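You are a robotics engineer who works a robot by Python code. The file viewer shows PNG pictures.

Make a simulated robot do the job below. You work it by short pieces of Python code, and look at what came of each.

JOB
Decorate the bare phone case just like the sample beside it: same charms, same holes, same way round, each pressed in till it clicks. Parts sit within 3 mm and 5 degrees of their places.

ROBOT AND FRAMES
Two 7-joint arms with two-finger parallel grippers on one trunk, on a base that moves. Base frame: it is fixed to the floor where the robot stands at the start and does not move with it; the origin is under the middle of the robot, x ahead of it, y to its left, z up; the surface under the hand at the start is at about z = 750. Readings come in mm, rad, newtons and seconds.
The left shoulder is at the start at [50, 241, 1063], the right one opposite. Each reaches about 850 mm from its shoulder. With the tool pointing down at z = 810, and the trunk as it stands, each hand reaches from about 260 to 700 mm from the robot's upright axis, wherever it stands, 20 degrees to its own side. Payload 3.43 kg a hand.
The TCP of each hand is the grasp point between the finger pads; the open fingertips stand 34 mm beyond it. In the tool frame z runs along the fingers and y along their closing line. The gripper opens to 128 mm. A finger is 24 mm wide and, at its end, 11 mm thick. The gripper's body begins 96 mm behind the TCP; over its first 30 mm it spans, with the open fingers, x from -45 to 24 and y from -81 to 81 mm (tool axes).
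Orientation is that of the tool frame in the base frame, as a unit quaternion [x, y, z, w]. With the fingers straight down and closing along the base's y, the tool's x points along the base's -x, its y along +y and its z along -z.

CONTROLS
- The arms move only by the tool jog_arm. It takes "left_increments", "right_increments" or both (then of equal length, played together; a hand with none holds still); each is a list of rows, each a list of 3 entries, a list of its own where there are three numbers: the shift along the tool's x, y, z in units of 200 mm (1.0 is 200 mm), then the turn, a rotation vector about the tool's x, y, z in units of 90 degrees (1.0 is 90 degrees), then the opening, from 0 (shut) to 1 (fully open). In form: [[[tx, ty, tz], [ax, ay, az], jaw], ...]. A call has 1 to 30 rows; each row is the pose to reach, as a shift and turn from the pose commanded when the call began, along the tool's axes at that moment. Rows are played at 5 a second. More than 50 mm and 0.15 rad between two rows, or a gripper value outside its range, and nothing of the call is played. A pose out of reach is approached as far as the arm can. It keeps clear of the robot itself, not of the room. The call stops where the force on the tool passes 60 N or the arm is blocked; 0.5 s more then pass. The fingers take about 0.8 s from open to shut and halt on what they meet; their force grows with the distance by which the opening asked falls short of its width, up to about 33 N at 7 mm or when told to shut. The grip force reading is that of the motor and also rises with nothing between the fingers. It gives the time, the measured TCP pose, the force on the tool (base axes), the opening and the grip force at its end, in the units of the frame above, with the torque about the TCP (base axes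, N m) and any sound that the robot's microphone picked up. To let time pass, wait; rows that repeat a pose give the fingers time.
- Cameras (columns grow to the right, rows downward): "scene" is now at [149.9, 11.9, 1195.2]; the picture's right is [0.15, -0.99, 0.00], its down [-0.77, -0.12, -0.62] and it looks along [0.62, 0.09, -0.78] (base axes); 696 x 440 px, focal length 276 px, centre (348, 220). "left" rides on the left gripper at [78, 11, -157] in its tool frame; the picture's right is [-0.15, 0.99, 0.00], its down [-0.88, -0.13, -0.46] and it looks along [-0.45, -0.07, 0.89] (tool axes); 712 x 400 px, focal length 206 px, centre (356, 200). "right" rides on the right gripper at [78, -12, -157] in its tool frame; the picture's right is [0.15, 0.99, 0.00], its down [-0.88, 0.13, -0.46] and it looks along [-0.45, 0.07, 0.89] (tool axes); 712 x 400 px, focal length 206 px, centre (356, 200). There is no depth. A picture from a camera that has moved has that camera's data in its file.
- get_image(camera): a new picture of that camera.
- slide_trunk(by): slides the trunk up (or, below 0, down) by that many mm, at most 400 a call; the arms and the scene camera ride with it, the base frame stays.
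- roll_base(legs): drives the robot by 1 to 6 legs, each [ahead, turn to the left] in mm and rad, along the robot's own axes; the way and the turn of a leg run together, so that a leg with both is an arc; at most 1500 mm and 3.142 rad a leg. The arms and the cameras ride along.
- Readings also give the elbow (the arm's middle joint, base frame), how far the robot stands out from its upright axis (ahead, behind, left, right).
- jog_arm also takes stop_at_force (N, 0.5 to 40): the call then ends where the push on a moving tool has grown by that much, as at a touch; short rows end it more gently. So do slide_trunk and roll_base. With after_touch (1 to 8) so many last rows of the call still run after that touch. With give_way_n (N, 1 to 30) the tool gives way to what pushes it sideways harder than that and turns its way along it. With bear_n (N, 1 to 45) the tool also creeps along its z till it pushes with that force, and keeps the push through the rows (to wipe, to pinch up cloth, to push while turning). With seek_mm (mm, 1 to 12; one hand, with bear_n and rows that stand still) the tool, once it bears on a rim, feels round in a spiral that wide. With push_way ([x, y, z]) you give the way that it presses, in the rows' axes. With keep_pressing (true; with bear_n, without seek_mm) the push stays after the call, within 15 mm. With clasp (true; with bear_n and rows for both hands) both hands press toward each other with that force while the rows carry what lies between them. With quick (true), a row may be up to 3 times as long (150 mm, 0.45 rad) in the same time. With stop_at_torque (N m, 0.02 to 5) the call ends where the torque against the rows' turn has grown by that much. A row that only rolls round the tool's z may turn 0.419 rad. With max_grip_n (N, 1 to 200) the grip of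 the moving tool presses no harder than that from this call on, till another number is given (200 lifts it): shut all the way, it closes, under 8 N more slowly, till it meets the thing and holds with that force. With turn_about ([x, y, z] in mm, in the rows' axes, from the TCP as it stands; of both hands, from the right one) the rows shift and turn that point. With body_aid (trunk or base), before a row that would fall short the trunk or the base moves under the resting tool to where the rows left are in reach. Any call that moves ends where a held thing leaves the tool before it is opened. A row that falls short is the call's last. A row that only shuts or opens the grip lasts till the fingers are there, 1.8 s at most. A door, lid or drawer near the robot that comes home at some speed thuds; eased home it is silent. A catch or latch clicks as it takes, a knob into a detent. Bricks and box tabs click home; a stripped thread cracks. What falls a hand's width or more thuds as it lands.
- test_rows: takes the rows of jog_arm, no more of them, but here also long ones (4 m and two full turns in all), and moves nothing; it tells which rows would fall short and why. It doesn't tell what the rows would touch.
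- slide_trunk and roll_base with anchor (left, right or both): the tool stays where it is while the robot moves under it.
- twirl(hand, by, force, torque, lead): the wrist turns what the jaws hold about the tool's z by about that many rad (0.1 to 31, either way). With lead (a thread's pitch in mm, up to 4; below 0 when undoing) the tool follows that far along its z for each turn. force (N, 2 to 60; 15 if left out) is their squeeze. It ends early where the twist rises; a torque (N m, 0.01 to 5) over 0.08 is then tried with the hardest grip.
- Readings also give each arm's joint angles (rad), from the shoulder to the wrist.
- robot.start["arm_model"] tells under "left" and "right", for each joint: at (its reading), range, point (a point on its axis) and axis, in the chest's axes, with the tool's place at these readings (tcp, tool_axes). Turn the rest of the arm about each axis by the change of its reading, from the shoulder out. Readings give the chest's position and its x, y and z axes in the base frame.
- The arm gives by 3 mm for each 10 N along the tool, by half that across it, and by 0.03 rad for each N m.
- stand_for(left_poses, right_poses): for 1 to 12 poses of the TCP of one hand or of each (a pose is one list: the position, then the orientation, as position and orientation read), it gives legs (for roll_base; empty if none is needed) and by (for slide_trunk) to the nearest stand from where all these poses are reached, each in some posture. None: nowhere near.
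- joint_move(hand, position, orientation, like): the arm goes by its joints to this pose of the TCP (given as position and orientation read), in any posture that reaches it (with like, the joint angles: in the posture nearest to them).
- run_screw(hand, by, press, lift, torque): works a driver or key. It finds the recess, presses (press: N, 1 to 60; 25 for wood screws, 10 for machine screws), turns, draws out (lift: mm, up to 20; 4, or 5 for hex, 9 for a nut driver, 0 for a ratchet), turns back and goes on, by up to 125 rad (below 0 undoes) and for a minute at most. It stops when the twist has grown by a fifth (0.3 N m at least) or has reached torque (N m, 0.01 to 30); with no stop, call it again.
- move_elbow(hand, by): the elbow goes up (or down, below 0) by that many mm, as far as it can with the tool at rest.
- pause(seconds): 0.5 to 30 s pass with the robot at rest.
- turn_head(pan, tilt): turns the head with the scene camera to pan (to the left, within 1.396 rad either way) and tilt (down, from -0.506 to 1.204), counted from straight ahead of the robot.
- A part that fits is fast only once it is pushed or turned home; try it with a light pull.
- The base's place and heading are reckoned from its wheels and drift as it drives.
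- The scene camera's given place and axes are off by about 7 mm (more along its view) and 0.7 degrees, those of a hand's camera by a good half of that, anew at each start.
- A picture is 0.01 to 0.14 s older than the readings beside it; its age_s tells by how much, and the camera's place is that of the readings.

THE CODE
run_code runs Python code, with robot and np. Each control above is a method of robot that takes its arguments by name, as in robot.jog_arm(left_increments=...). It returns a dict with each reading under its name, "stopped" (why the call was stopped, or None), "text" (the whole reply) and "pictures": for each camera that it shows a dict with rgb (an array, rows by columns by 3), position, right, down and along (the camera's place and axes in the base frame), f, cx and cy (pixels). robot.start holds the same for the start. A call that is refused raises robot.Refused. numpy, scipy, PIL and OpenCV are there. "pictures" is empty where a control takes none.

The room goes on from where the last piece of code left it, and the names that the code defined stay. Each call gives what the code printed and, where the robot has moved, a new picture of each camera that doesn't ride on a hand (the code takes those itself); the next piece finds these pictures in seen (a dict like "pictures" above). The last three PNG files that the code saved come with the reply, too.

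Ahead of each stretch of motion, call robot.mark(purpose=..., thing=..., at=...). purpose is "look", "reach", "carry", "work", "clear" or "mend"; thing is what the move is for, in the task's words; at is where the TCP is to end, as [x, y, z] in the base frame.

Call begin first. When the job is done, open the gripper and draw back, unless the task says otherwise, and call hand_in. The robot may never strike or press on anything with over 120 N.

Request:
begin()

```text
The code runs in /workdir/runs/start0.
t: 0.0
left_position: [387.7, 368.8, 1086.4]
left_orientation: [-0.002, 1.0, -0.001, 0.0]
left_contact_force: [0.5, 0.6, -0.3]
left_torque: [-0.01, 0.01, -0.01]
left_gripper_width: 128.1
left_gripper_force: 0.0
left_joint angles: [-0.236, 2.251, 0.586, 1.648, 2.26, -1.747, 0.428]
left_elbow: [116.6, 477.0, 1257.3]
right_position: [435.1, -71.4, 1074.2]
right_orientation: [0.001, 1.0, 0.0, 0.0]
right_contact_force: [0.0, 0.1, 0.3]
right_torque: [-0.01, 0.0, 0.01]
right_gripper_width: 128.3
right_gripper_force: 0.0
right_joint angles: [1.937, 0.316, -1.272, 1.428, -1.253, 2.011, -1.904]
right_elbow: [327.3, -319.5, 1174.9]
trunk travel left (down, up): [-234.0, 167.0]
robot x, y, heading: [-1.5, -1.5, 0.0]
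stands out: [480.0, 280.0, 548.0, 388.0]
chest position: [-0.7, 1.0, 1063.3]
chest axes: [[1.0, 0.0, 0.0], [0.0, 1.0, 0.0], [0.0, 0.0, 1.0]]
head pan, tilt: [0.148, 0.899]
at 0 s; pictures: scene
```

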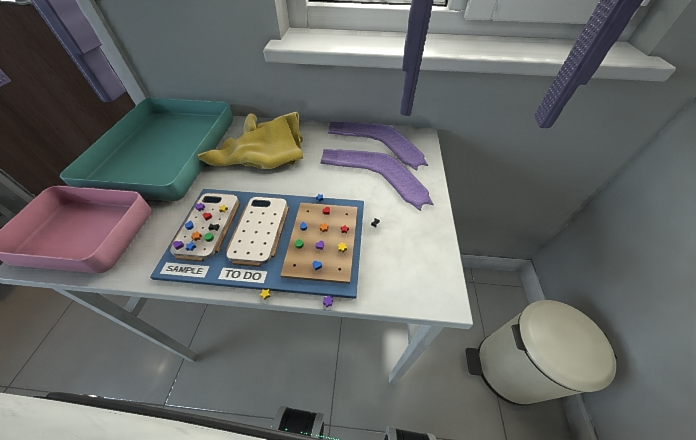

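```python
from PIL import Image
import cv2, json
print(robot.start.keys())
print(robot.start['arm_model'])
pics={}
for c in ['scene','left','right']:
    r=robot.get_image(camera=c)
    p=r['pictures'][c]
    pics[c]=p
    print(c,{k:v for k,v in p.items() if k!='rgb'})
im=pics['scene']['rgb']
Image.fromarray(im[175:320,140:400]).resize((1560,870),Image.BICUBIC).save('a.png')
Image.fromarray(pics['left']['rgb']).resize((1424,800),Image.BICUBIC).save('b.png')
Image.fromarray(pics['right']['rgb']).resize((1424,800),Image.BICUBIC).save('c.png')
```

```text
dict_keys(['stopped', 'text', 't', 'left_position', 'left_orientation', 'left_contact_force', 'left_torque', 'left_gripper_width', 'left_gripper_force', 'left_joint angles', 'left_elbow', 'right_position', 'right_orientation', 'right_contact_force', 'right_torque', 'right_gripper_width', 'right_gripper_force', 'right_joint angles', 'right_elbow', 'trunk travel left (down, up)', 'robot x, y, heading', 'stands out', 'chest position', 'chest axes', 'head pan, tilt', 'pictures', 'arm_model'])
{'left': {'at': [-0.23527, 2.2506, 0.58608, 1.64759, 2.26072, -1.7476, 0.42673], 'range': [[-1.15192, 2.96706], [-0.40143, 2.56563], [-2.56563, 2.56563], [0.03491, 2.51327], [-2.86234, 2.86234], [-2.00713, 2.00713], [-3.00197, 3.00197]], 'point': [[50.0, 176.7, 0.0], [50.0, 241.1, 0.0], [63.6, 313.5, 56.9], [113.6, 475.3, 194.0], [204.0, 451.2, 223.5], [386.9, 368.3, 259.5], [386.9, 368.3, 204.5]], 'axis': [[0.0, -1.0, 0.0], [0.9725, 0.0, -0.2331], [-0.1465, -0.7777, -0.6113], [0.3868, 0.5238, -0.759], [-0.8965, 0.4064, -0.1764], [-0.4128, -0.9108, -0.0002], [-0.0006, 0.0, 1.0]], 'slides': [False, False, False, False, False, False, False], 'tcp': [387.0, 368.3, 23.5], 'tool_axes': [[-1.0, -0.0012, -0.0006], [-0.0012, 1.0, 0.0], [0.0006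, 0.0, -1.0]]}, 'right': {'at': [1.93784, 0.31625, -1.27304, 1.42803, -1.25245, 2.00992, -1.90485], 'range': [[-1.15192, 2.96706], [-0.40143, 2.56563], [-2.56563, 2.56563], [0.03491, 2.51327], [-2.86234, 2.86234], [-2.00713, 2.00713], [-3.00197, 3.00197]], 'point': [[50.0, -176.8, 0.0], [50.0, -241.2, 0.0], [132.5, -270.1, 31.7], [328.5, -319.4, 113.3], [374.0, -246.1, 159.8], [434.6, -71.6, 246.5], [434.6, -71.6, 191.5]], 'axis': [[0.0, -1.0, 0.0], [0.3588, 0.0, -0.9334], [0.8871, -0.311, 0.341], [-0.4282, -0.2788, 0.8596], [0.2968, 0.8551, 0.4251], [-0.9447, 0.328, 0.0], [0.0, 0.0, -1.0]], 'slides': [False, False, False, False, False, False, False], 'tcp': [434.6, -71.6, 10.5], 'tool_axes': [[-1.0, 0.0001, 0.0], [0.0001, 1.0, 0.0], [0.0, 0.0, -1.0]]}}
scene {'position': array([ 149.9,   11.9, 1195.2]), 'right': array([ 0.1475, -0.9891,  0.    ]), 'down': array([-0.7737, -0.1154, -0.623 ]), 'along': array([ 0.6162,  0.0919, -0.7822]), 'f': 275.8, 'cx': 348.0, 'cy': 220.0, 'age_s': 0.02}
left {'position': array([ 310.3,  379.8, 1242.5]), 'right': array([0.1449, 0.9894, 0.    ]), 'down': array([ 0.8807, -0.1289,  0.4558]), 'along': array([ 0.451 , -0.0659, -0.8901]), 'f': 206.1, 'cx': 356.0, 'cy': 200.0, 'age_s': 0.02}
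right {'position': array([ 356.5,  -83.8, 1229.5]), 'right': array([-1.467e-01,  9.891e-01,  1.000e-04]), 'down': array([0.8803, 0.1305, 0.456 ]), 'along': array([ 0.4511,  0.0669, -0.8899]), 'f': 206.1, 'cx': 356.0, 'cy': 200.0, 'age_s': 0.02}
at 0 s; pictures: a.png, b.png, c.png
```

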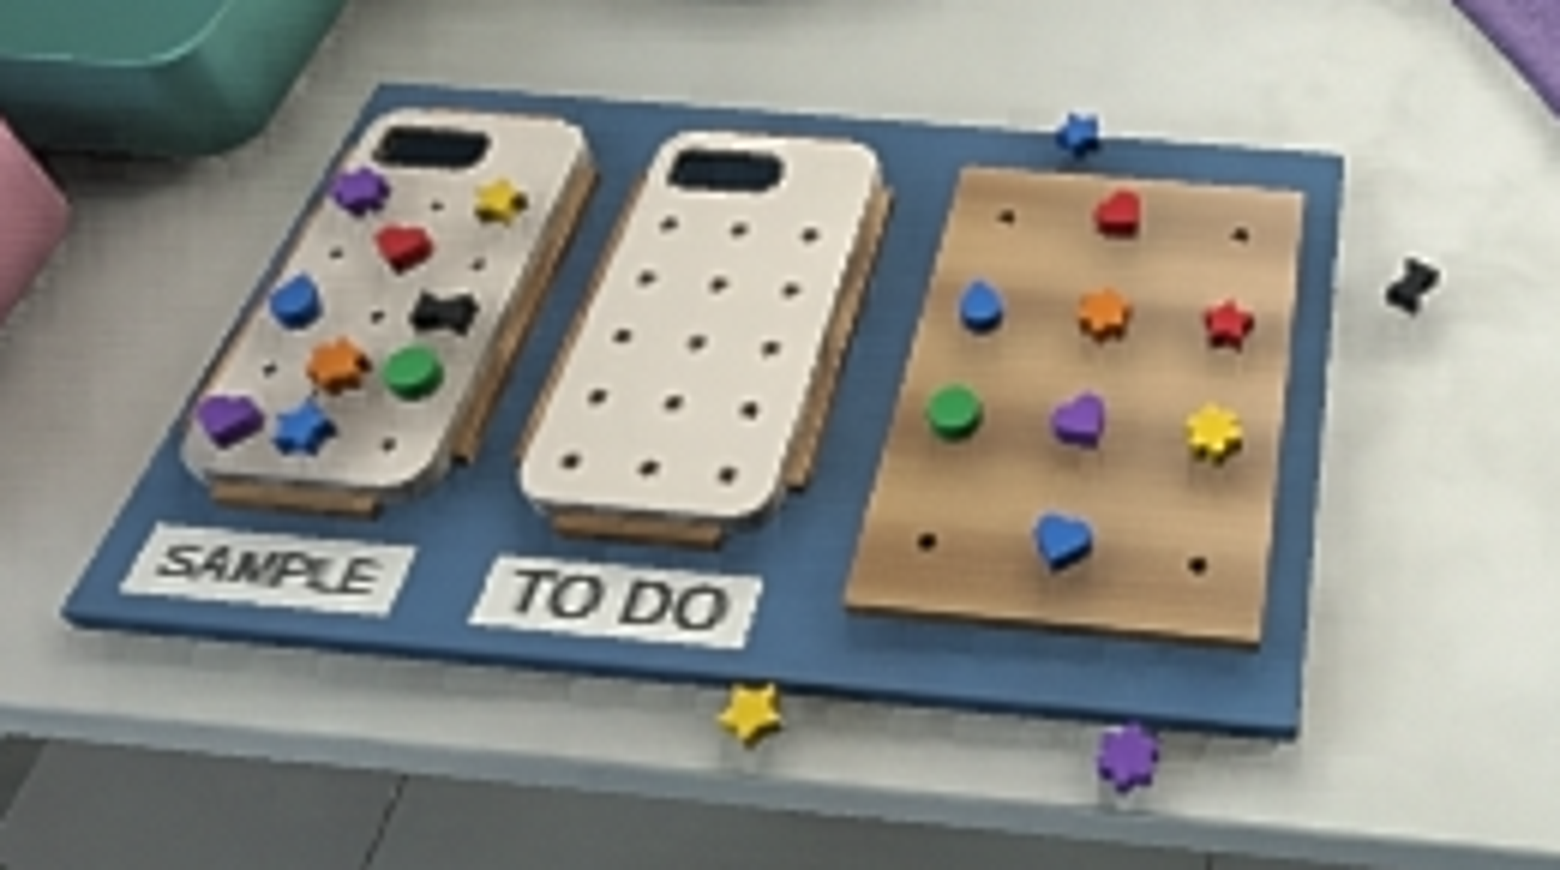

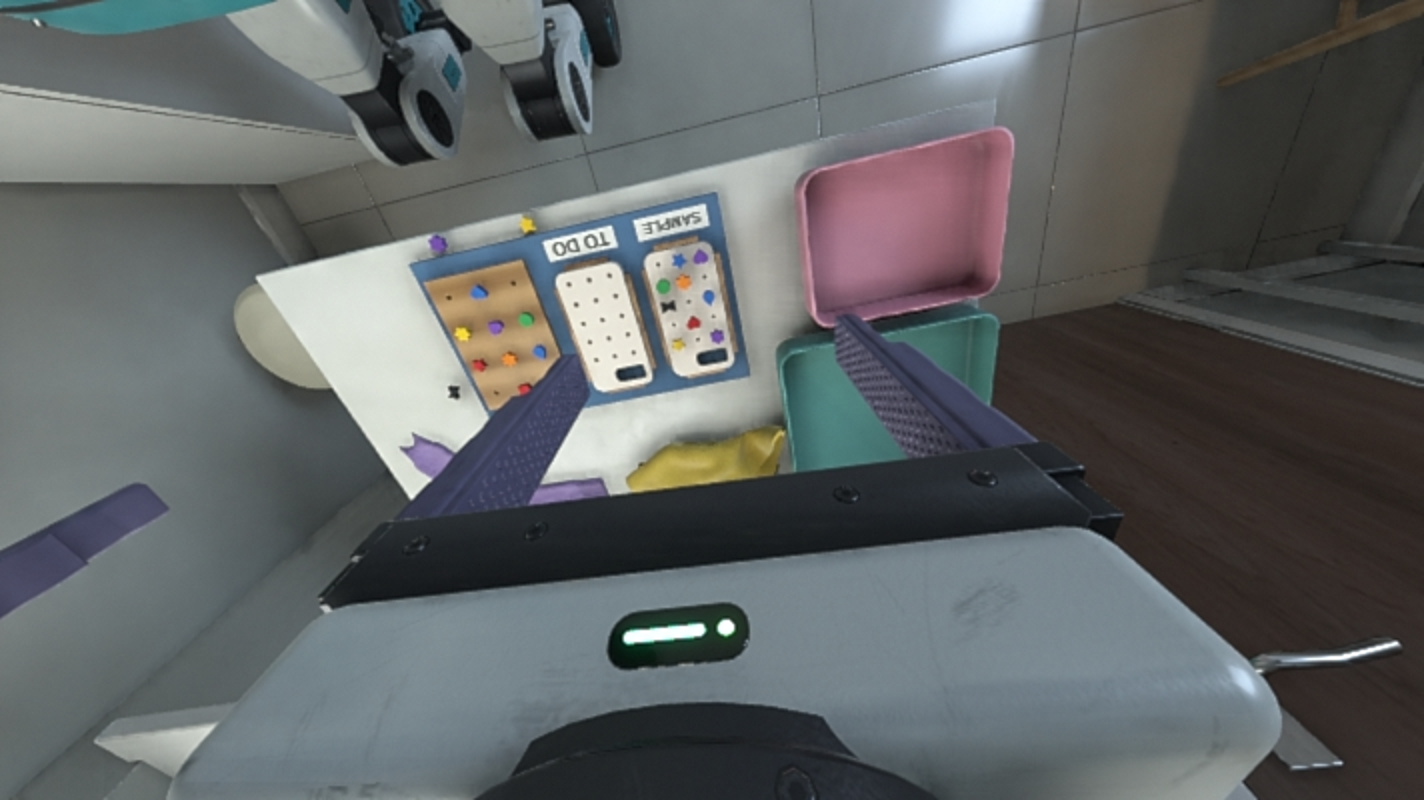

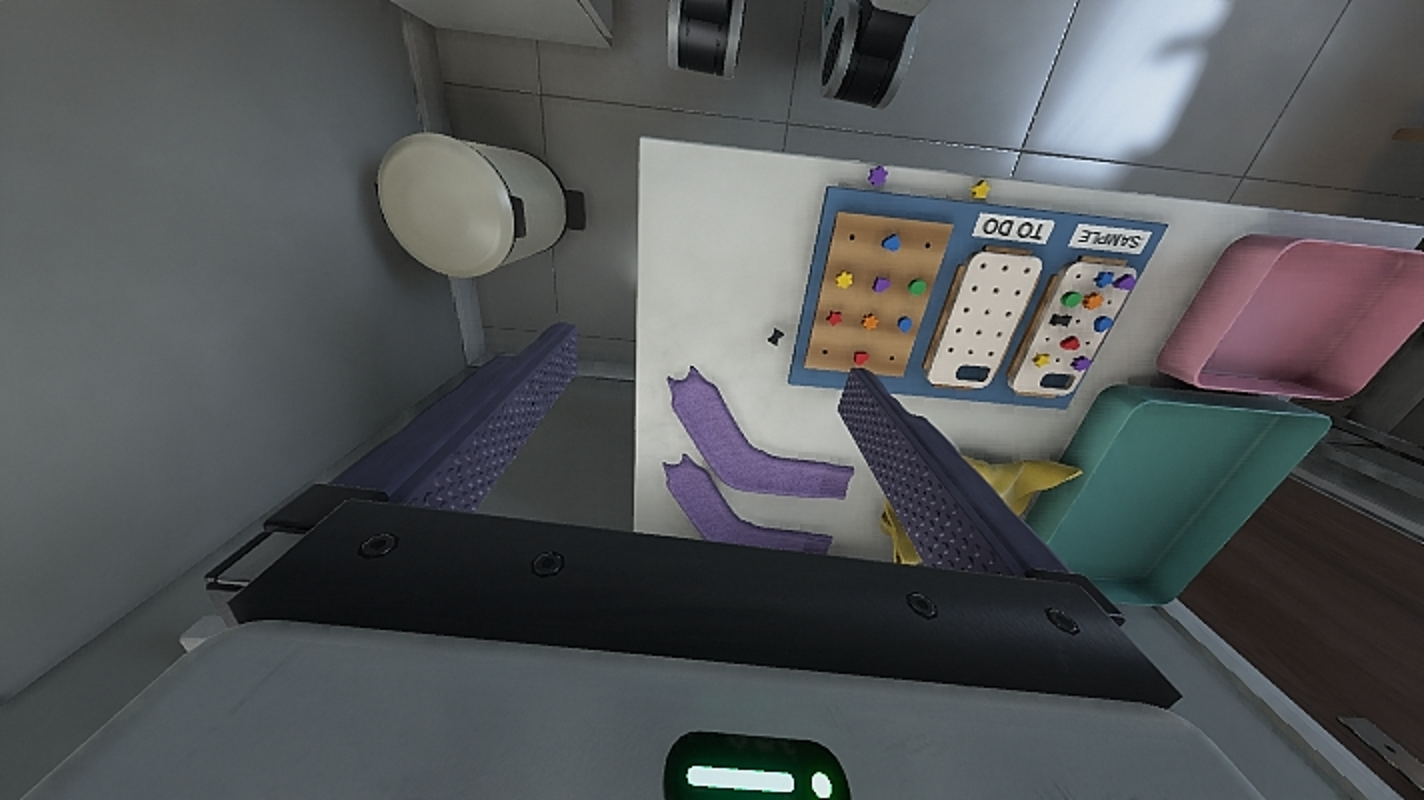

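```python
def crop(im,x0,y0,x1,y1,s,name,grid=10,interp=Image.BICUBIC):
    from PIL import ImageDraw
    c=Image.fromarray(im[y0:y1,x0:x1]).resize(((x1-x0)*s,(y1-y0)*s),interp)
    d=ImageDraw.Draw(c)
    if grid:
        for x in range((x0//grid+1)*grid,x1,grid):
            X=(x-x0+0.5)*s; d.line([(X,0),(X,8)],fill=(255,0,0)); d.text((X+2,8),str(x),fill=(255,0,0))
        for y in range((y0//grid+1)*grid,y1,grid):
            Y=(y-y0+0.5)*s; d.line([(0,Y),(8,Y)],fill=(255,0,0)); d.text((10,Y-5),str(y),fill=(255,0,0))
    c.save(name)
def avgpic(c,n=6):
    ps=[robot.get_image(camera=c)['pictures'][c] for i in range(n)]
    p=dict(ps[-1]); a=np.mean([q['rgb'].astype(float) for q in ps],0)
    p['f32']=a; p['rgb']=np.clip(a+0.5,0,255).astype(np.uint8)
    p['sd']=np.std([q['rgb'].astype(float) for q in ps],0).mean()
    return p
P0={c:avgpic(c,4) for c in ['scene','left','right']}
print([P0[c]['sd'] for c in P0])
crop(P0['scene']['rgb'],240,180,400,320,8,'a.png')
crop(P0['right']['rgb'],375,70,595,215,7,'b.png')
crop(P0['left']['rgb'],195,85,385,215,8,'c.png')
```

```text
[np.float64(0.6159284793256296), np.float64(4.169657966147342), np.float64(2.182303483397908)]
at 0 s; pictures: a.png, b.png, c.png
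```

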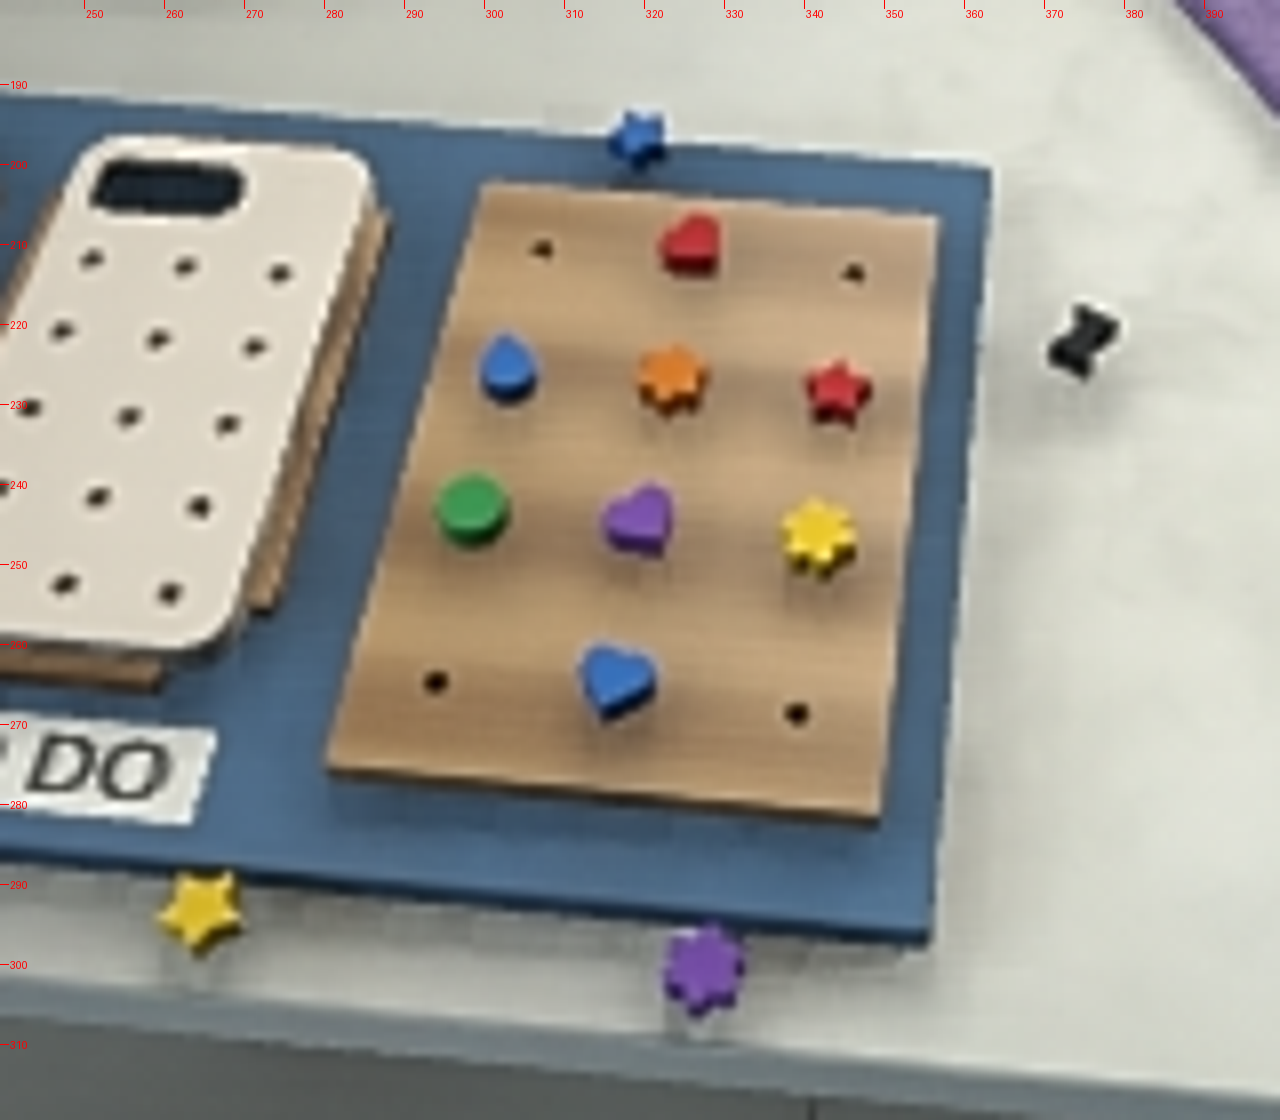

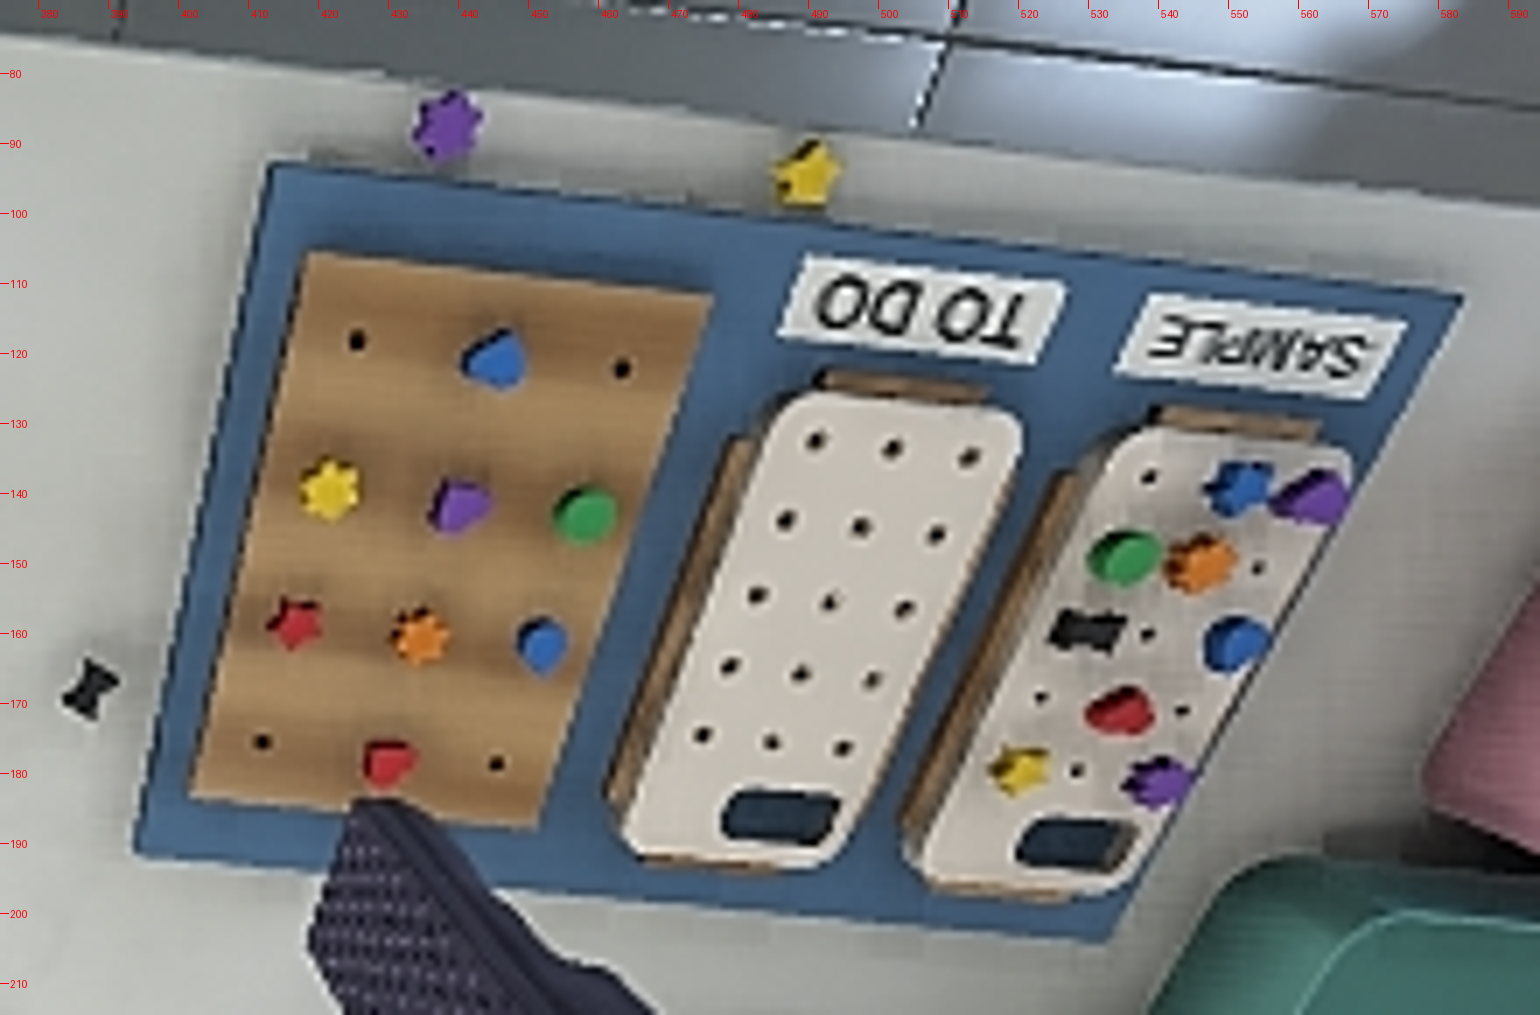

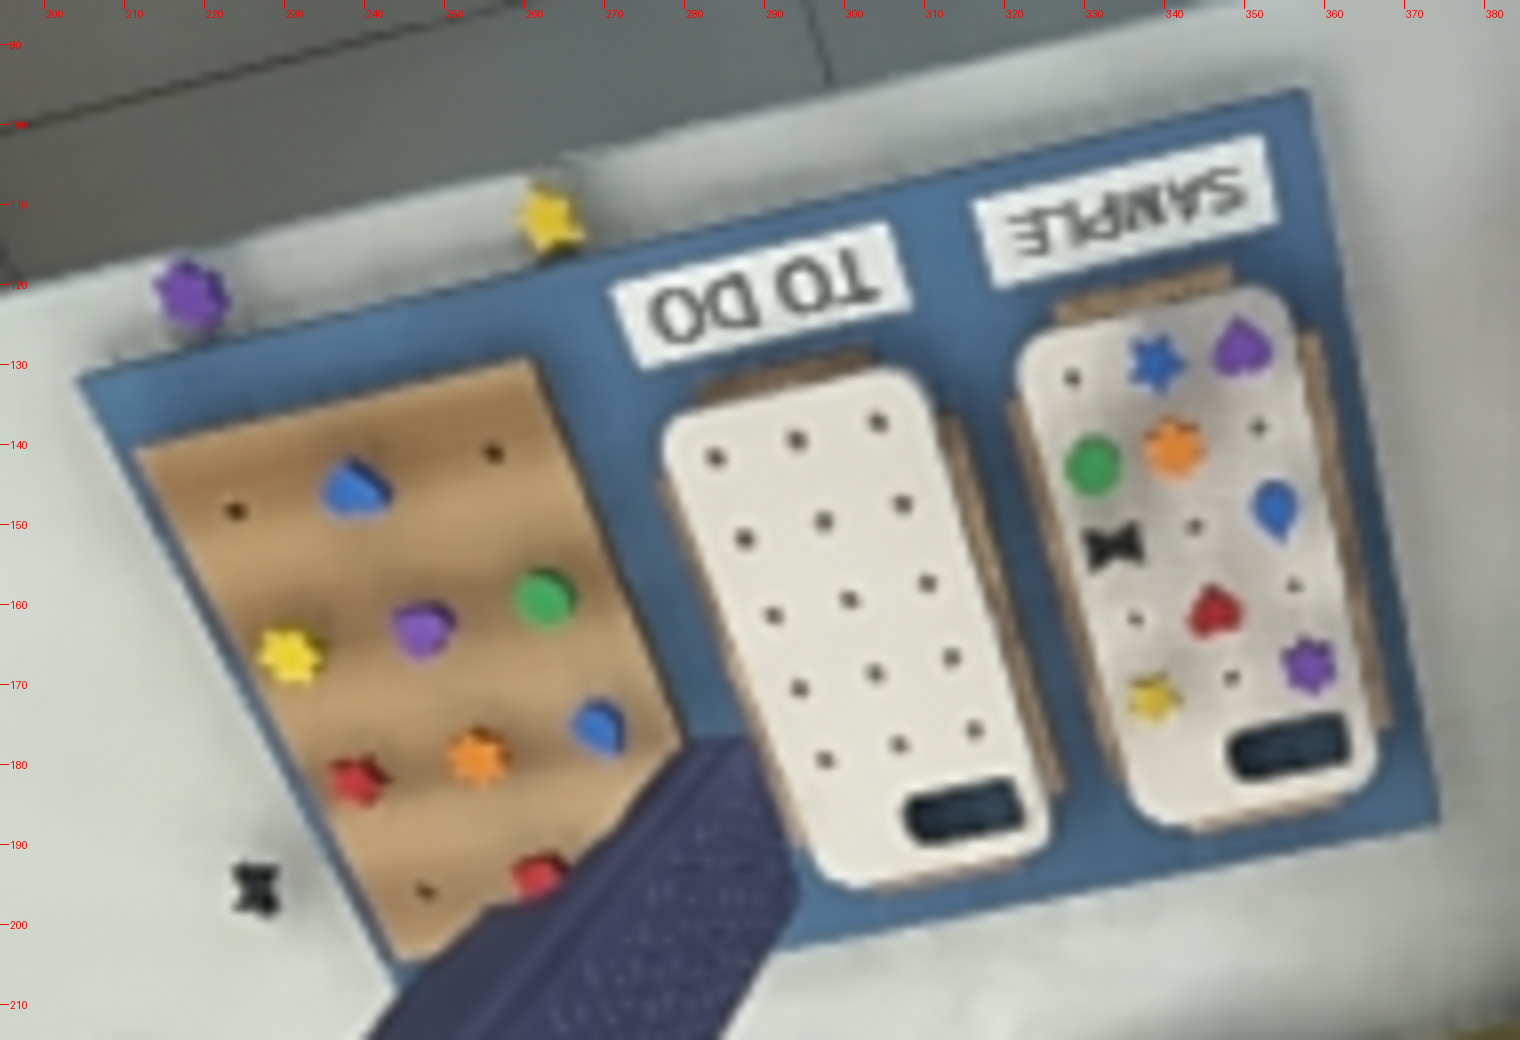

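```python
from scipy.spatial.transform import Rotation as Rot
from scipy.optimize import least_squares
def camR(p):
    R=np.array([p['right'],p['down'],p['along']],float).T
    u,s,vt=np.linalg.svd(R); return u@vt
def ray(p,uv):
    d=camR(p)@np.array([(uv[0]+.5-p['cx'])/p['f'],(uv[1]+.5-p['cy'])/p['f'],1]); return np.array(p['position'],float),d/np.linalg.norm(d)
def proj(p,X):
    q=(np.asarray(X,float)-p['position'])@camR(p)
    return np.stack([q[...,0]/q[...,2]*p['f']+p['cx']-.5,q[...,1]/q[...,2]*p['f']+p['cy']-.5],-1)
def onz(p,uv,z):
    o,d=ray(p,uv); return o+d*(z-o[2])/d[2]
def tri(obs):
    A=np.zeros((3,3));b=np.zeros(3)
    for p,uv in obs:
        o,d=ray(p,uv);M=np.eye(3)-np.outer(d,d);A+=M;b+=M@o
    X=np.linalg.solve(A,b)
    return X,[np.round(proj(p,X)-uv,1) for p,uv in obs]
def dark(p,uv,r=3):
    g=p['rgb'].astype(float).mean(2) if 'f32' not in p else p['f32'].mean(2)
    u,v=uv
    for it in range(4):
        x0,y0=int(round(u)),int(round(v))
        w=g[y0-r:y0+r+1,x0-r:x0+r+1]
        yy,xx=np.mgrid[y0-r:y0+r+1,x0-r:x0+r+1]
        bg=np.median(np.r_[w[0],w[-1],w[:,0],w[:,-1]])
        k=np.clip(bg-w-0.2*(bg-w.min()),0,None)*(((xx-u)**2+(yy-v)**2)<(r+.3)**2)
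        u,v=(k*xx).sum()/k.sum(),(k*yy).sum()/k.sum()
    return np.array([u,v])
def cs(X,Y,x0,y0,s): return np.array([x0+X/s-.5,y0+Y/s-.5])
# todo holes rows from top(far) r0..r4, col 0=left(+y)..2
S=lambda X,Y:cs(X,Y,140,175,6); Rr=lambda X,Y:cs(X,Y,375,70,7); L=lambda X,Y:cs(X,Y,195,85,8)
hs=[[S(668,223),S(738,229),S(810,234)],[S(646,278),S(718,284),S(791,289)],[S(622,335),S(696,342),S(770,348)],[S(597,396),S(673,402),S(750,410)],[S(570,460),S(648,467),S(727,474)]]
hr=[[Rr(843,748),Rr(772,742),Rr(703,735)],[Rr(873,680),Rr(800,674),Rr(729,666)],[Rr(905,609),Rr(830,602),Rr(757,595)],[Rr(936,535),Rr(861,527),Rr(785,520)],[Rr(969,457),Rr(893,449),Rr(816,441)]]
hl=[[L(975,730),L(900,745),L(825,760)],[L(952,657),L(876,673),L(800,688)],[L(928,583),L(850,599),L(773,615)],[L(903,504),L(824,521),L(745,538)],[L(878,422),L(797,439),L(715,457)]]
F0={}
for i in range(5):
    for j in range(3):
        F0[f'T{i}{j}']={'scene':dark(P0['scene'],hs[i][j]),'right':dark(P0['right'],hr[i][j]),'left':dark(P0['left'],hl[i][j])}
for k,a,b,c in [('B00',S(1007,216),Rr(497,764),None),('B02',S(1240,234),Rr(263,742),L(427,891)),('B30',S(927,541),Rr(622,369),L(493,453)),('B32',S(1197,565),Rr(357,341),L(235,511)),
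   ('S01',S(437,205),Rr(1077,770),L(1232,678)),('S10',S(336,252),Rr(1182,711),L(1294,585)),('S12',S(477,264),Rr(1041,697),L(1136,619)),('S21',S(377,316),Rr(1148,634),L(1195,526)),('S30',S(269,369),Rr(1257,568),L(1259,427)),('S42',S(388,444),Rr(1149,477),L(1073,377))]:
    F0[k]={n:dark(P0[n],uv,2 if k[0]=='S' else 3) for n,uv in zip(['scene','right','left'],[a,b,c]) if uv is not None}
np.set_printoptions(precision=2,suppress=True,linewidth=160)
for k,v in F0.items():
    X,res=tri([(P0[n],uv) for n,uv in v.items()]); print(k,X,res)
C0={'bstar':(S(1078,133),None,None),'bow':(S(1412,283),Rr(90,688),L(256,888)),'ystar':(S(751,710),Rr(808,174),L(550,218)),'pflow':(S(1129,755),Rr(447,126),L(191,297)),
'rheart':(S(1118,210),Rr(390,765),L(538,877)),'drop':(S(980,304),Rr(543,647),L(597,728)),'oflow':(S(1104,312),Rr(421,637),L(478,757)),'green':(S(954,409),Rr(587,516),L(544,598)),'pheart':(S(1080,417),Rr(461,506),L(422,630)),
's_pflow':(S(358,187),Rr(1160,782),L(1309,666)),'s_ystar':(S(498,199),Rr(1022,770),L(1154,699)),'s_green':(S(412,369),Rr(1128,558),L(1093,466)),'s_pheart':(S(228,415),Rr(1315,497),L(1243,347))}
for k,v in C0.items():
    ob=[(P0[n],uv) for n,uv in zip(['scene','right','left'],v) if uv is not None]
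    if len(ob)>1: print(k,*tri(ob))
    else: print(k,onz(*ob[0],770))
for k,v in {'matNR':(S(1297,725),Rr(273,163),L(76,378)),'matNL':(S(62,612),Rr(1465,297),L(1307,88)),'boardNR':(S(1259,638),Rr(308,253),L(133,450)),'tableNR':((472,324),(320,68.5),(128,138))}.items():
    print(k,*tri([(P0[n],np.array(uv)) for n,uv in zip(['scene','right','left'],v)]))
```

```text
T00 [474.75 260.09 773.28] [array([-2.1, -0.9]), array([-1.5, -2.2]), array([0.1, 1.6])]
T01 [476.29 236.18 772.7 ] [array([-1.9, -0.9]), array([-1.4, -2.3]), array([0.1, 1.6])]
T02 [477.54 212.37 772.58] [array([-2.1, -0.9]), array([-1.5, -2.1]), array([0.1, 1.5])]
T10 [451.09 258.69 773.86] [array([-2.1, -0.9]), array([-1.5, -2.1]), array([0.1, 1.6])]
T11 [452.64 234.97 773.31] [array([-2.1, -1. ]), array([-1.5, -2.1]), array([0.1, 1.5])]
T12 [453.88 211.2  773.01] [array([-2.2, -0.9]), array([-1.6, -2. ]), array([0. , 1.4])]
T20 [427.62 257.41 774.31] [array([-2.2, -1. ]), array([-1.7, -2. ]), array([0.1, 1.4])]
T21 [429.33 233.54 773.55] [array([-2.2, -1.1]), array([-1.6, -2.1]), array([0.1, 1.4])]
T22 [430.67 210.12 773.02] [array([-2.3, -0.9]), array([-1.6, -1.9]), array([0. , 1.3])]
T30 [404.18 256.1  774.75] [array([-2.4, -1. ]), array([-1.8, -1.9]), array([0.1, 1.4])]
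T31 [405.74 232.42 774.  ] [array([-2.4, -0.9]), array([-1.7, -1.8]), array([0. , 1.3])]
T32 [407.19 208.63 773.58] [array([-2.3, -1.1]), array([-1.7, -1.9]), array([0.1, 1.2])]
T40 [381.1  255.07 774.47] [array([-2.4, -1.1]), array([-1.8, -1.9]), array([0.1, 1.3])]
T41 [382.38 231.27 774.1 ] [array([-2.4, -1.1]), array([-1.8, -1.8]), array([0.1, 1.2])]
T42 [383.67 207.37 773.82] [array([-2.4, -1. ]), array([-1.7, -1.8]), array([0.1, 1.2])]
B00 [501.24 150.89 767.31] [array([-1.8, -1.6]), array([-1.7, -1.2])]
B02 [504.22  70.72 766.21] [array([-1.7, -0.9]), array([-1.3, -1.8]), array([0.1, 0.9])]
B30 [373.34 144.11 768.96] [array([-2.4, -1.1]), array([-1.8, -1.6]), array([0. , 0.8])]
B32 [377.89  64.21 767.41] [array([-2.1, -0.9]), array([-1.5, -1.3]), array([-0. ,  0.5])]
S01 [469.91 339.78 774.58] [array([-2.2, -1. ]), array([-1.7, -2.4]), array([0.1, 1.9])]
S10 [444.86 362.25 775.64] [array([-2.2, -1. ]), array([-1.6, -2.4]), array([0.1, 2. ])]
S12 [447.85 314.9  774.77] [array([-2.3, -0.9]), array([-1.6, -2.3]), array([0.1, 1.8])]
S21 [423.03 336.87 775.66] [array([-2.2, -1.2]), array([-1.7, -2.4]), array([0.2, 1.7])]
S30 [398.15 359.14 776.57] [array([-2.1, -1.2]), array([-1.5, -2.3]), array([0.2, 1.7])]
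S42 [377.9  310.84 775.89] [array([-2.5, -1.1]), array([-1.7, -2.2]), array([0.1, 1.7])]
bstar [536.95 130.07 770.  ]
bow [497.41  11.11 758.4 ] [array([-1.5, -0.5]), array([-1. , -1.3]), array([0. , 0.8])]
ystar [316.59 179.04 764.98] [array([-2.5, -0.7]), array([-1.8, -1. ]), array([-0.1,  0.7])]
pflow [320.44  73.9  762.82] [array([-2.4, -0.8]), array([-1.7, -0.7]), array([-0.3,  0.2])]
rheart [502.37 112.31 773.91] [array([-1.8, -0.8]), array([-1.3, -2.2]), array([0.1, 1.4])]
drop [456.19 148.13 774.91] [array([-1.9, -0.9]), array([-1.4, -2. ]), array([0.1, 1.3])]
oflow [459.61 108.61 773.86] [array([-2. , -0.9]), array([-1.5, -1.7]), array([0., 1.])]
green [414.99 146.33 775.43] [array([-2.4, -0.8]), array([-1.6, -1.7]), array([-0. ,  1.2])]
pheart [418.39 107.51 774.72] [array([-2.1, -0.8]), array([-1.5, -1.5]), array([-0. ,  0.9])]
s_pflow [467.68 363.18 781.87] [array([-2. , -0.6]), array([-1.3, -2.4]), array([0.1, 2.2])]
s_ystar [470.99 316.35 780.56] [array([-2.2, -0.8]), array([-1.6, -2.3]), array([0.1, 1.9])]
s_green [400.99 312.29 781.87] [array([-2.5, -0.9]), array([-1.7, -2.2]), array([0.1, 1.8])]
s_pheart [375.98 358.05 782.77] [array([-2.6, -0.7]), array([-1.6, -1.9]), array([-0. ,  1.9])]
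matNR [336.61  29.44 758.76] [array([-2. , -0.3]), array([-1.3, -0.6]), array([-0.3,  0.4])]
matNL [316.79 384.15 765.45] [array([-2.6, -1.2]), array([-1.7, -2.1]), array([0.1, 1.6])]
boardNR [357.18  43.13 768.05] [array([-2. , -0.7]), array([-1.4, -1.1]), array([-0.1,  0.5])]
tableNR [ 322.67 -161.88  746.16] [array([-1.3, -0.8]), array([-0.9, -0. ]), array([-0.4, -0.6])]
at 0 s; pictures: none, as the robot has not moved
```

```python
import pickle,time
R0=np.array([[-1,0,0],[0,1,0],[0,0,-1]],float)
def Ryaw(deg): return Rot.from_euler('z',deg,degrees=True).as_matrix()@R0
r=robot.get_image(camera='left'); print(r['text'])
cmd={'left':dict(p=np.array([387.3,368.7,1086.3]),yaw=0.,w=128.),'right':dict(p=np.array([434.8,-71.5,1073.8]),yaw=0.,w=128.)}
LOG=[]; VIEWS=[]
def mkrows(hand,poses):
    c=cmd[hand]; R=Ryaw(c['yaw']); rows=[]
    for p,yaw,w in poses:
        t=R.T@(np.asarray(p,float)-c['p'])/200
        rows.append([t.tolist(),[0.,0.,-(yaw-c['yaw'])/90.],float(np.clip(w/128,0,1))])
    return rows
def path(hand,pts,yaw=None,w=None,v=38,dyaw=7.8,nmin=3,yawspan=(0,1),wspan=(0,1),rad=25):
    c=cmd[hand]; yaw=c['yaw'] if yaw is None else yaw; w=c['w'] if w is None else w
    P=[c['p']]+[np.asarray(p,float) for p in pts]
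    Q=[P[0]]
    for i in range(1,len(P)-1):
        a,b,d=P[i-1],P[i],P[i+1]; la,ld=np.linalg.norm(a-b),np.linalg.norm(d-b)
        A=b+(a-b)/la*min(rad,la*.5); D=b+(d-b)/ld*min(rad,ld*.5)
        for t in np.linspace(0,1,12): Q.append((1-t)**2*A+2*t*(1-t)*b+t*t*D)
    Q.append(P[-1]); Q=np.array(Q); s=np.r_[0,np.cumsum(np.linalg.norm(np.diff(Q,axis=0),axis=1)+1e-9)]
    def ease(t,a=.22):
        vm=1/(1-a)
        return np.where(t<a,vm*t*t/(2*a),np.where(t>1-a,1-vm*(1-t)**2/(2*a),vm*(t-a/2)))
    for n in range(nmin,200):
        t=np.arange(n+1)/n; e=ease(t)
        X=np.stack([np.interp(e*s[-1],s,Q[:,k]) for k in range(3)],1)
        Y=c['yaw']+(yaw-c['yaw'])*ease(np.clip((t-yawspan[0])/(yawspan[1]-yawspan[0]),0,1),.12)
        W=c['w']+(w-c['w'])*np.clip((t-wspan[0])/(wspan[1]-wspan[0]),0,1)
        if np.linalg.norm(np.diff(X,axis=0),axis=1).max()<=v and np.abs(np.diff(Y)).max()<=dyaw: break
    return [(X[i],Y[i],W[i]) for i in range(1,n+1)]
def yawof(q):
    R=Rot.from_quat(q).as_matrix()@R0.T
    return Rot.from_matrix(R).as_euler('zyx',degrees=True)
def brief(r,hand='left'):
    print('t',r['t'],'pos',np.array(r[hand+'_position']),'ypr',yawof(r[hand+'_orientation']),'F',r[hand+'_contact_force'],'T',r[hand+'_torque'],'w',r[hand+'_gripper_width'],'gf',r[hand+'_gripper_force'],'stopped',r['stopped'])
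    known=('t:','left_','right_','trunk travel','robot x','stands out','chest','head pan')
    ex=[l for l in r['text'].split('\n') if l.strip() and not l.startswith(known)]
    if ex: print('   >>',' | '.join(ex))
def play(poses,hand='left',**kw):
    assert len(poses)<=30,len(poses)
    r=robot.jog_arm(**{hand+'_increments':mkrows(hand,poses)},**kw)
    LOG.append(r)
    p,y,w=poses[-1]; cmd[hand]=dict(p=np.array(p,float),yaw=float(y),w=float(w))
    brief(r,hand); print('   cmd',cmd[hand])
    return r
def snap(tag,n=8,cam='left'):
    p=avgpic(cam,n); p['tag']=tag; p['cam']=cam
    r=LOG[-1] if LOG else robot.start
    p['tcp']=np.array(r['left_position']); p['q']=np.array(r['left_orientation']); p['w']=r['left_gripper_width']; p['cmd']=dict(cmd['left']); p['joints']=r['left_joint angles']
    VIEWS.append(p); print('view',len(VIEWS)-1,tag,p['position'],p['along']); return p
v0=snap('start',16)
robot.mark(purpose='look',thing='sample phone case',at=[425,275,865])
ps=path('left',[[425,275,865]],w=34)
print(robot.test_rows(left_increments=mkrows('left',ps))['text'])
r=play(ps)
print(r['text'],r['pictures'].keys())
v1=snap('sample',16)
Image.fromarray(v1['rgb']).resize((1424,800),Image.BICUBIC).save('a.png')
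```

```text
taken
view 0 start [ 310.3  379.8 1242.5] [ 0.45 -0.07 -0.89]
every row is in reach
t 2.2 pos [425.4 273.2 866. ] ypr [ 0.23 -0.   -0.11] F [-0.1, -0.2, -0.7] T [-0.01, -0.03, -0.02] w 33.9 gf 0.1 stopped None
   >> left joints allow a turn about the tool's z of: [3.84, -2.269]
   cmd {'p': array([425., 275., 865.]), 'yaw': 0.0, 'w': 34.0}
t: 2.2
left_position: [425.4, 273.2, 866.0]
left_orientation: [-0.002, 1.0, -0.001, 0.0]
left_contact_force: [-0.1, -0.2, -0.7]
left_torque: [-0.01, -0.03, -0.02]
left_gripper_width: 33.9
left_gripper_force: 0.1
left_joint angles: [-0.714, 2.377, 0.574, 1.939, 2.051, -1.114, 0.757]
left_elbow: [214.2, 446.8, 1225.0]
right_position: [435.0, -71.5, 1074.3]
right_orientation: [0.001, 1.0, 0.0, 0.0]
right_contact_force: [-0.4, -0.5, 0.3]
right_torque: [0.01, 0.0, 0.0]
right_gripper_width: 128.3
right_gripper_force: 0.1
right_joint angles: [1.939, 0.316, -1.272, 1.428, -1.251, 2.011, -1.906]
right_elbow: [327.3, -319.5, 1174.9]
left joints allow a turn about the tool's z of: [3.84, -2.269]
trunk travel left (down, up): [-234.0, 167.0]
robot x, y, heading: [-1.5, -1.5, 0.0]
stands out: [480.0, 280.0, 522.0, 388.0]
chest position: [-0.7, 0.9, 1063.0]
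chest axes: [[1.0, 0.0, 0.0001], [0.0, 1.0, 0.0001], [-0.0001, -0.0001, 1.0]]
head pan, tilt: [0.148, 0.899] dict_keys([])
view 1 sample [ 347.   285.3 1021.7] [ 0.45 -0.07 -0.89]
at 2 s; pictures: scene, a.png
```

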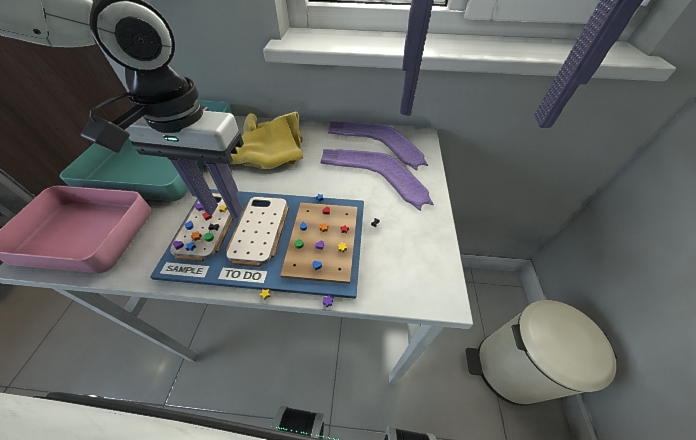

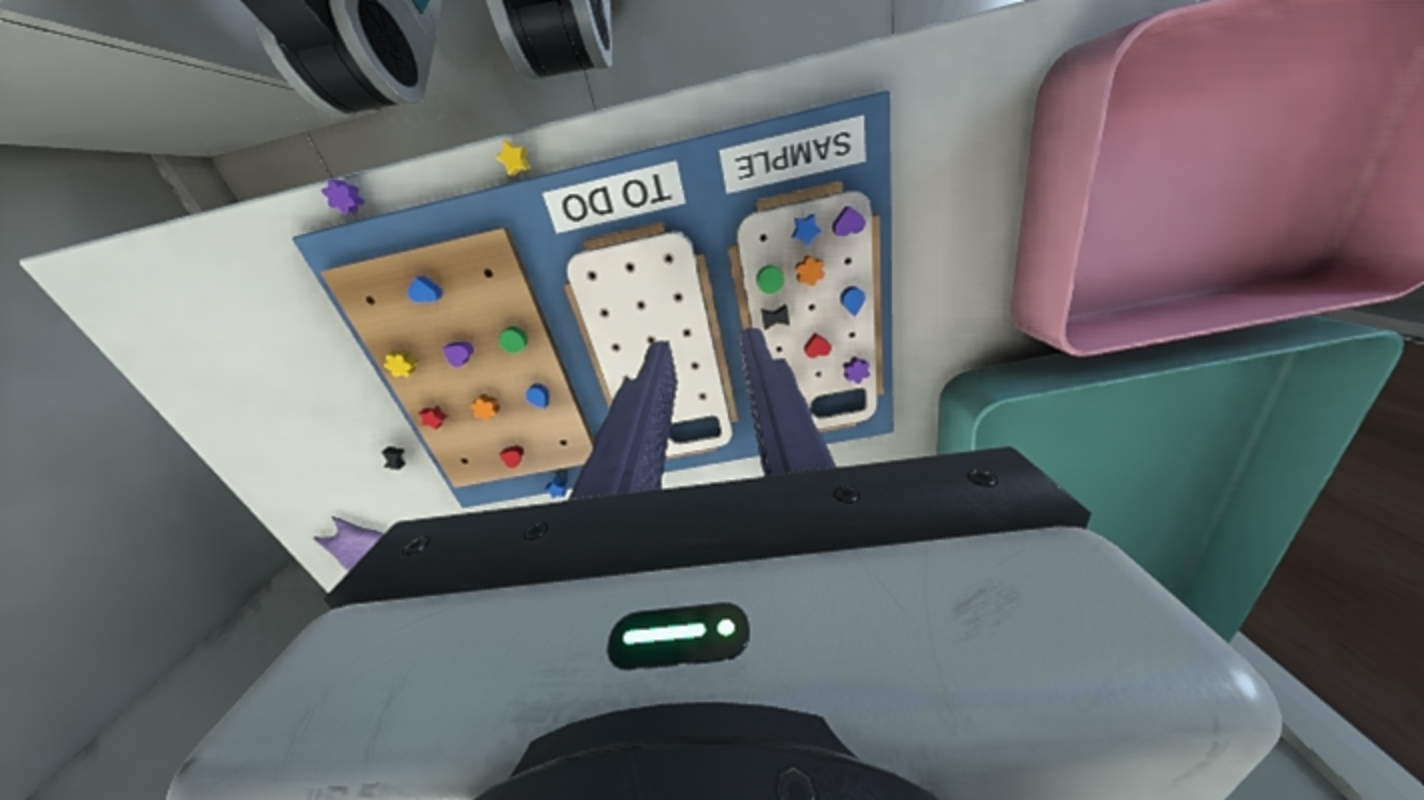

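```python
from PIL import ImageDraw
def rect(p,xr,yr,z,s=8,grid=10,ret=False,name=None):
    xs=xr[1]-(np.arange(int((xr[1]-xr[0])*s))+.5)/s; ys=yr[1]-(np.arange(int((yr[1]-yr[0])*s))+.5)/s
    X,Y=np.meshgrid(xs,ys,indexing='ij'); uv=proj(p,np.stack([X,Y,np.full_like(X,z)],-1)).astype(np.float32)
    src=p['f32'].astype(np.float32) if 'f32' in p else p['rgb'].astype(np.float32)
    o=cv2.remap(src,uv[...,0],uv[...,1],cv2.INTER_LANCZOS4)
    c=Image.fromarray(np.clip(o,0,255).astype(np.uint8)); d=ImageDraw.Draw(c)
    if grid:
        for x in range(int(xr[0]//grid+1)*grid,int(xr[1]),grid):
            Yp=(xr[1]-x)*s; d.line([(0,Yp),(8,Yp)],fill=(255,0,0)); d.text((10,Yp-5),str(x),fill=(255,0,0))
        for y in range(int(yr[0]//grid+1)*grid,int(yr[1]),grid):
            Xp=(yr[1]-y)*s; d.line([(Xp,0),(Xp,8)],fill=(255,0,0)); d.text((Xp+2,8),str(y),fill=(255,0,0))
    if name: c.save(name)
    return c
rect(v1,(355,495),(290,390),778,s=9,name='a.png')
rect(v1,(295,555),(-10,200),772,s=5,name='b.png')
crop(v1['rgb'],290,140,420,250,10,'c.png')
```

```text
at 2 s; pictures: a.png, b.png, c.png
```

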